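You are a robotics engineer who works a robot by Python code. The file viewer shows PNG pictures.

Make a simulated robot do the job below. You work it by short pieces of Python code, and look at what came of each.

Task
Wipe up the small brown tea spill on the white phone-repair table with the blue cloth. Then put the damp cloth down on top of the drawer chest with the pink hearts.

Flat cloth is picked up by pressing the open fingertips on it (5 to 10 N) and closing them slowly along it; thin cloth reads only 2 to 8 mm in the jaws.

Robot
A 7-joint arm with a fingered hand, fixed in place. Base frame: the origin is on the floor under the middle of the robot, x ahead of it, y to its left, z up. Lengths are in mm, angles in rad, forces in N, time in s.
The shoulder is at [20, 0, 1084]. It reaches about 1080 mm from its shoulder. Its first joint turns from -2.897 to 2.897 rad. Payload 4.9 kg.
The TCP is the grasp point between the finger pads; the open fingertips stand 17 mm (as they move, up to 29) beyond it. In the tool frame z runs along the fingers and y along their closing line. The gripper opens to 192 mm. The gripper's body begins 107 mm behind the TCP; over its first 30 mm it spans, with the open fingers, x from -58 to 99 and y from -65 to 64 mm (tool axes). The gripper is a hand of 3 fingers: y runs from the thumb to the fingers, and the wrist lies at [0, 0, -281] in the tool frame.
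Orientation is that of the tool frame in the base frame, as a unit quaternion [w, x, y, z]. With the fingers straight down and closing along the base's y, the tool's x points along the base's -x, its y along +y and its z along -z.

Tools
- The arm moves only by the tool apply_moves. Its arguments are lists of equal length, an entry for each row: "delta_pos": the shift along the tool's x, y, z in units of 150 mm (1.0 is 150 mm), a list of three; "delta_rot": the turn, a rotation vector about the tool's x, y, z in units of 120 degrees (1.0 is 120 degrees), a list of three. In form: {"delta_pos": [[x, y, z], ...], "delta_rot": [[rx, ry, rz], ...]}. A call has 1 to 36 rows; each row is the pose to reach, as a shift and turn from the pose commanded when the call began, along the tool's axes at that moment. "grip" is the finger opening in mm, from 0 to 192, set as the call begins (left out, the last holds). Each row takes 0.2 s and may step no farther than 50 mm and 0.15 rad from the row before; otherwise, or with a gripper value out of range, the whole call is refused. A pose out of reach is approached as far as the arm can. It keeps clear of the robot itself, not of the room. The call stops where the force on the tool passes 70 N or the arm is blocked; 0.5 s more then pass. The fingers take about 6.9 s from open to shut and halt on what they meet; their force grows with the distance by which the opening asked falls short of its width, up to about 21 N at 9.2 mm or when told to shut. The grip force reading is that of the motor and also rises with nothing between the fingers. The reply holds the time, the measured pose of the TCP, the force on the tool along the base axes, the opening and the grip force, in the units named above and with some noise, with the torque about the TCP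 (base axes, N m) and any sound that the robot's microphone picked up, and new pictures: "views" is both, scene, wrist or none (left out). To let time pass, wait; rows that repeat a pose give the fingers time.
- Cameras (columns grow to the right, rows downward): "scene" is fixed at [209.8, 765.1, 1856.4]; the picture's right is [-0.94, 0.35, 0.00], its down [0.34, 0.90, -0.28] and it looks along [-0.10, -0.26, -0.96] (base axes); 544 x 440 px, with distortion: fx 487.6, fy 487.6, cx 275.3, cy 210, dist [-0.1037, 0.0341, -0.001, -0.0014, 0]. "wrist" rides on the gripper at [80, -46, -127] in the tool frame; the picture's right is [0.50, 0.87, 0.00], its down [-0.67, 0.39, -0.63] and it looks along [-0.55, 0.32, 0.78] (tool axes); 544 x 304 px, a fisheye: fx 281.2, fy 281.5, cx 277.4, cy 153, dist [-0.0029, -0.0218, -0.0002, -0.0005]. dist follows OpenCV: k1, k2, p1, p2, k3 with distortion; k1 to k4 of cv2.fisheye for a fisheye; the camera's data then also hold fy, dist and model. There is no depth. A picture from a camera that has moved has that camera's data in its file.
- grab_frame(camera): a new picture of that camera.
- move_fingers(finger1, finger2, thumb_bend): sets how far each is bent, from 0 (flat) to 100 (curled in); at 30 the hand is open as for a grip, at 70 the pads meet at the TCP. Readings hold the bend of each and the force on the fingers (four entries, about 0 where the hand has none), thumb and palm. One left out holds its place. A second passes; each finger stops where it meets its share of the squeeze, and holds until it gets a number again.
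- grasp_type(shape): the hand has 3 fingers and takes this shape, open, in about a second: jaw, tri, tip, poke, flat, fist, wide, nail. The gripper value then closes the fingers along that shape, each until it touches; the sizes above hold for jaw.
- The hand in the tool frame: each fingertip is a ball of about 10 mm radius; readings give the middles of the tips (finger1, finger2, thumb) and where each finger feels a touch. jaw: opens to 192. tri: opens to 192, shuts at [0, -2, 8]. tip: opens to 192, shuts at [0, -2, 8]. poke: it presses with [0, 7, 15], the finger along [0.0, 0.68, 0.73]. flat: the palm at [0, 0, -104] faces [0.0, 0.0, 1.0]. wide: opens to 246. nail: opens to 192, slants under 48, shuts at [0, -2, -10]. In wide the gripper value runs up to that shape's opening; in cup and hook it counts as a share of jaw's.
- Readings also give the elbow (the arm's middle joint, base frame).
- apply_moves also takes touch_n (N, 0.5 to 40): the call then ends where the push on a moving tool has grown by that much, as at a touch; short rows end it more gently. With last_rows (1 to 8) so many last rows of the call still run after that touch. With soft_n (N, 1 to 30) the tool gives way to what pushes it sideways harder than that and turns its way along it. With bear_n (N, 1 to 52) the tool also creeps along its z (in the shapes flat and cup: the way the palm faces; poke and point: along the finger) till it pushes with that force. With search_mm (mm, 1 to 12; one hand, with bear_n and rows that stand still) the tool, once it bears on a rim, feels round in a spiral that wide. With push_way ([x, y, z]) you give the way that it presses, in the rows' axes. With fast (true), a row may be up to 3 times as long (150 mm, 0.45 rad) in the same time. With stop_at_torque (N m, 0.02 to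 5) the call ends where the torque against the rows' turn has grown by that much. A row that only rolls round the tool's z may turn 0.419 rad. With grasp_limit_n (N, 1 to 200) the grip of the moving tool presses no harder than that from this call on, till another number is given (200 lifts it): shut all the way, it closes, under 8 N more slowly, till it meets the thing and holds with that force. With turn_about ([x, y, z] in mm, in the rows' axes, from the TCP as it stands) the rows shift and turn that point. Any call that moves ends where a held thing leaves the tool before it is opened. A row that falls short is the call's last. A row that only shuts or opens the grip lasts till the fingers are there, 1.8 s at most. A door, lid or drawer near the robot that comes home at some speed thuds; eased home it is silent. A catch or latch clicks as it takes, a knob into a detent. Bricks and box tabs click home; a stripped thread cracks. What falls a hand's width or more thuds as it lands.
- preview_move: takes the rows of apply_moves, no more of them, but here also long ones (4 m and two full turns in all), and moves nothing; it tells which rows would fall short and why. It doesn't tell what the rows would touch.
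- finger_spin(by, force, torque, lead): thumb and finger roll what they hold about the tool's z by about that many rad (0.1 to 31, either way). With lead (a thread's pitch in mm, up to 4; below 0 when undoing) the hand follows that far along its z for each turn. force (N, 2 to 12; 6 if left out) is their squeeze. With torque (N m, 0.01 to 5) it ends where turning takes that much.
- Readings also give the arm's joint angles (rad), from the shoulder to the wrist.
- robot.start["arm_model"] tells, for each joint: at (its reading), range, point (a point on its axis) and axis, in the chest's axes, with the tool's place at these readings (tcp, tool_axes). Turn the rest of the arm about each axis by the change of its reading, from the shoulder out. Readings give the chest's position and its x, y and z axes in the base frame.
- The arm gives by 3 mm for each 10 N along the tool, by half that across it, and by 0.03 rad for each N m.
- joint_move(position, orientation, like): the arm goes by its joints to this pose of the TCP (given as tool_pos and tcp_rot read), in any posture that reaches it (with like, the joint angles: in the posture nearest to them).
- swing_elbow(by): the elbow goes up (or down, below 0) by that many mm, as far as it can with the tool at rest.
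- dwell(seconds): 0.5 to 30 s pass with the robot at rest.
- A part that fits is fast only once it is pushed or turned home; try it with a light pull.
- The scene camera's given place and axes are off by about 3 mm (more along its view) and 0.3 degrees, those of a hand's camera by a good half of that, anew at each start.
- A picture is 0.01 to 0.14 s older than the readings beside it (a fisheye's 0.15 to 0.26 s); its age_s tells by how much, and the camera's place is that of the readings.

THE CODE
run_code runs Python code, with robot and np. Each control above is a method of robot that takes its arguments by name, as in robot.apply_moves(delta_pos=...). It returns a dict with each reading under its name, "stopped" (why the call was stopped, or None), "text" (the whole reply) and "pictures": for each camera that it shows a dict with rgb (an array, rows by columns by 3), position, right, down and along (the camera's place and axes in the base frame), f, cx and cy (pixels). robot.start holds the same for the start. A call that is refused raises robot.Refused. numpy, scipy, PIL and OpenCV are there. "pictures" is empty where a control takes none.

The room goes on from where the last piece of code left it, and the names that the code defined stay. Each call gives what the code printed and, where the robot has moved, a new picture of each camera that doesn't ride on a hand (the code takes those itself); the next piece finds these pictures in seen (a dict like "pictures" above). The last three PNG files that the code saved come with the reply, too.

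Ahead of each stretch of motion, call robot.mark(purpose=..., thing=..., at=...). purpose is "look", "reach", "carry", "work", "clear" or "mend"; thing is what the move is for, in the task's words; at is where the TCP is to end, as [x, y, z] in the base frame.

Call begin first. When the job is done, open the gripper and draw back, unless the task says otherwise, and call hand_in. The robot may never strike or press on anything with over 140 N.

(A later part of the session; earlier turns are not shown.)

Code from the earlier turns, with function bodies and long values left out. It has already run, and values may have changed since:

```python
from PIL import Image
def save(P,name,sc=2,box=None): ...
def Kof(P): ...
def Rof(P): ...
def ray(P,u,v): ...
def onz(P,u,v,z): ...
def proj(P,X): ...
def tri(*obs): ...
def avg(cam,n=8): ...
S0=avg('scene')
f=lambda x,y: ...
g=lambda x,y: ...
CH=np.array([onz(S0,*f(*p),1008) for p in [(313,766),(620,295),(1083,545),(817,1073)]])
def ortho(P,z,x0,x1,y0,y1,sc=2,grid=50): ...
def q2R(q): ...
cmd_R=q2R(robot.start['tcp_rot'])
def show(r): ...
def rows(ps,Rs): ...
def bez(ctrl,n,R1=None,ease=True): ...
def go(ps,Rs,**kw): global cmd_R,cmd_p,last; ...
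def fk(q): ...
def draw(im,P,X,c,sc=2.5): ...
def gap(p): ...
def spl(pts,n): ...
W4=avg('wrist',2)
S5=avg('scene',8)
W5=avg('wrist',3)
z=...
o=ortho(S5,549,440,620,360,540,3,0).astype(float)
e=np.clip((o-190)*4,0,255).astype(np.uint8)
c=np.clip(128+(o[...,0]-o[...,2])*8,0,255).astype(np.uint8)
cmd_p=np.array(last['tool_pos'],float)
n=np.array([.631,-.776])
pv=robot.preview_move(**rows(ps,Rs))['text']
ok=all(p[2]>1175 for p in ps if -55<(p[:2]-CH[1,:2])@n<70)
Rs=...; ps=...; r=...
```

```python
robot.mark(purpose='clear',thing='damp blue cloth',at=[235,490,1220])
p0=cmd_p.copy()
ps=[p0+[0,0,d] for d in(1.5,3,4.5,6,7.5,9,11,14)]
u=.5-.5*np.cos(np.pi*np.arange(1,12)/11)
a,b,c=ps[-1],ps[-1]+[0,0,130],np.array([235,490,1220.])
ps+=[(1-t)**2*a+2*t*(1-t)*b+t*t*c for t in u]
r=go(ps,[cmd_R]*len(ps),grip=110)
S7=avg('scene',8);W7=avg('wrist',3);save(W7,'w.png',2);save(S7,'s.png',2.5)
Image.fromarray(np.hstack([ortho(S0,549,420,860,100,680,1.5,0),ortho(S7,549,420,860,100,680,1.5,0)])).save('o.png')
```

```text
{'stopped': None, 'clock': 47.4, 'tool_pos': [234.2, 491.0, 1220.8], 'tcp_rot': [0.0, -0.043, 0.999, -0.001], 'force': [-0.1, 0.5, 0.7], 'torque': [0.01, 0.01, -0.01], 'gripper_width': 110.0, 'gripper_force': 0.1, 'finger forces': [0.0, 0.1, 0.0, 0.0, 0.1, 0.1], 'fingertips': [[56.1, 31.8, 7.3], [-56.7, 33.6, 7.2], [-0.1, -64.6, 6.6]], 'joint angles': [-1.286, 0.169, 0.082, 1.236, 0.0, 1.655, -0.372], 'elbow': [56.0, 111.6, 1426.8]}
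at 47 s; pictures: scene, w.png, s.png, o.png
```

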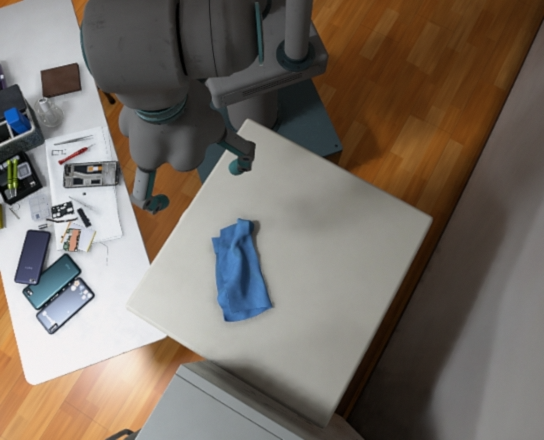

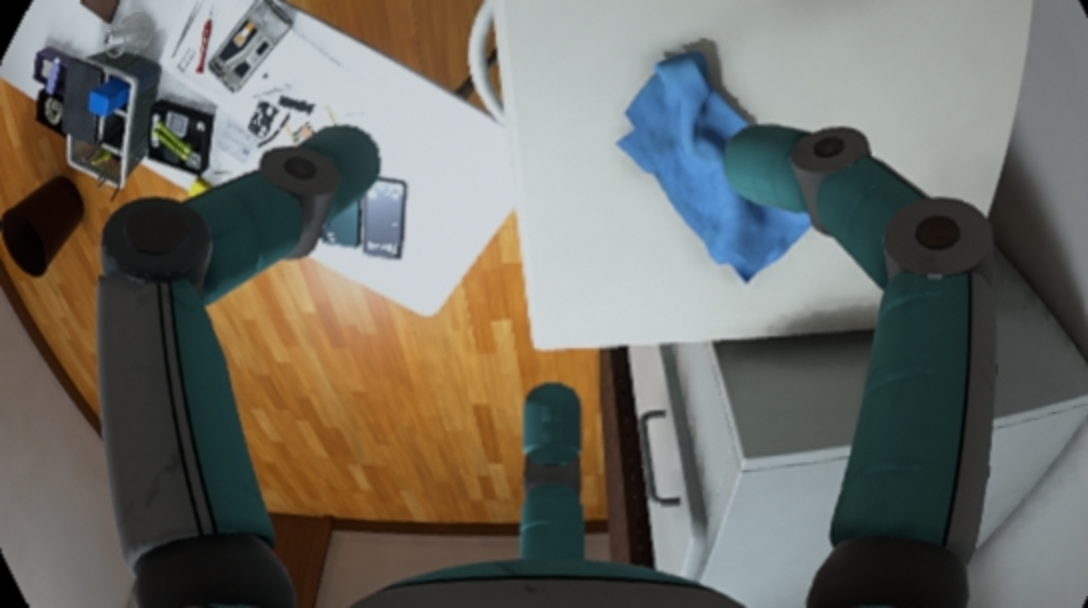

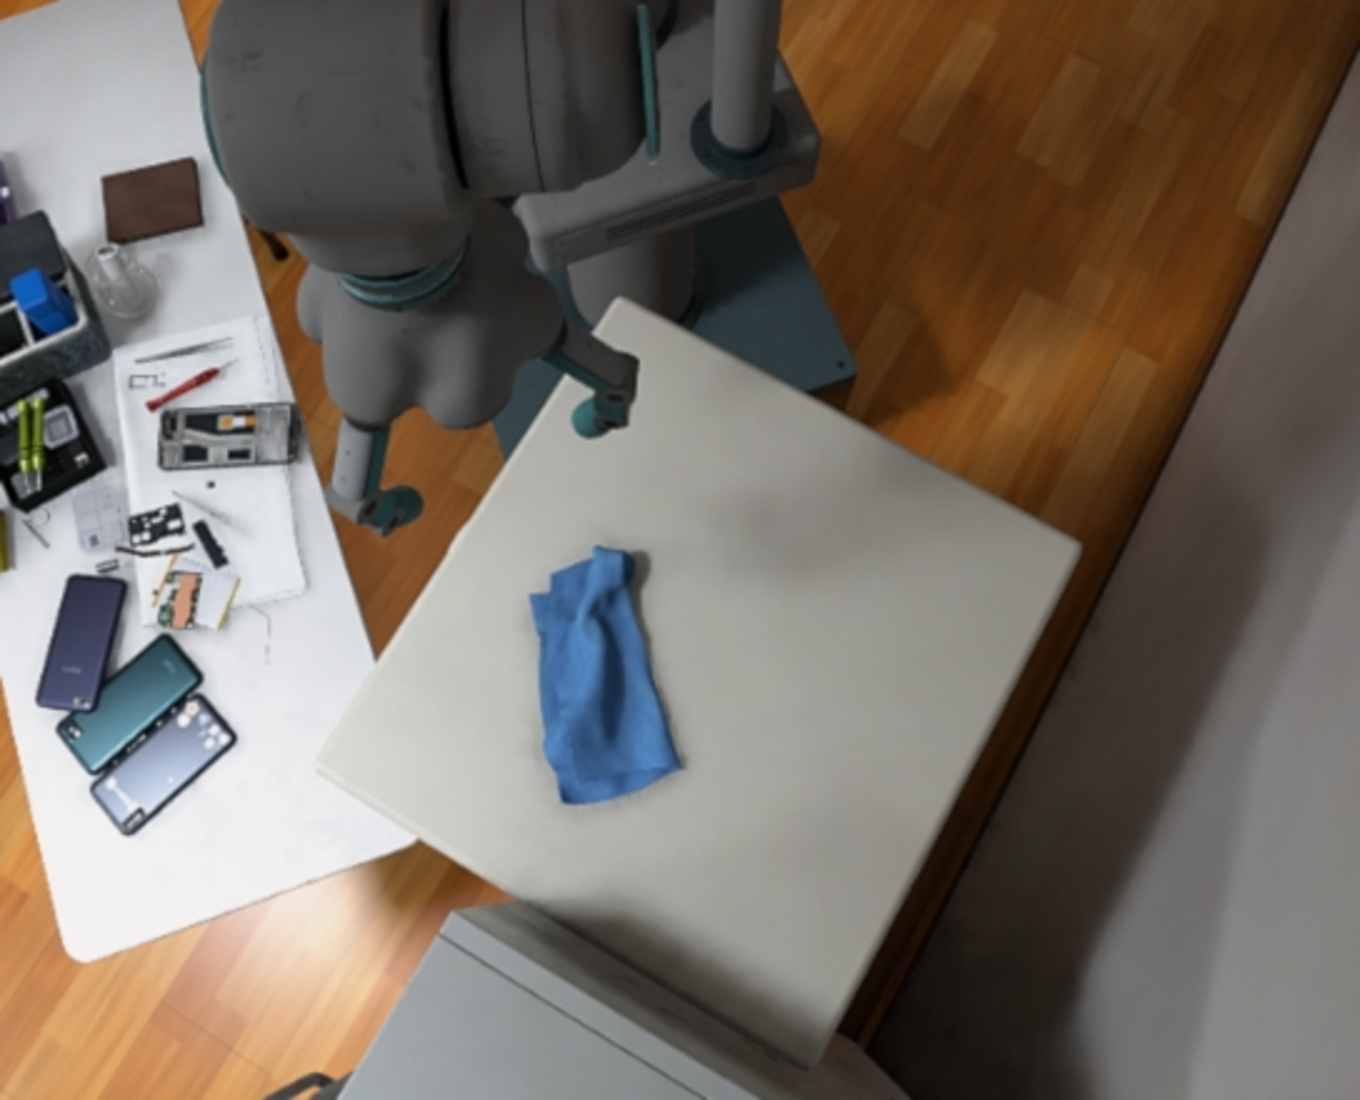

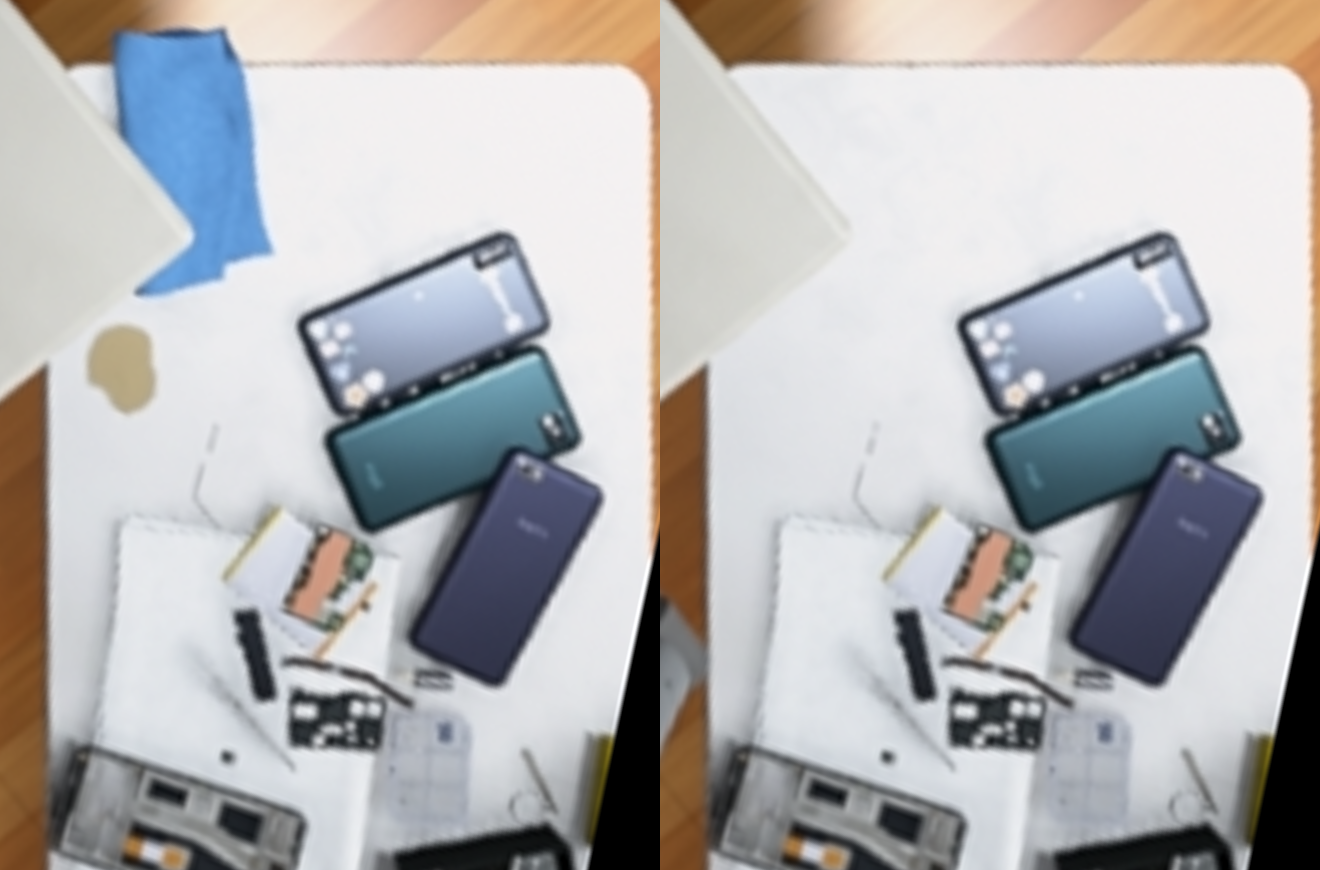

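Request:
hand_in()

```text
Handed in.
```

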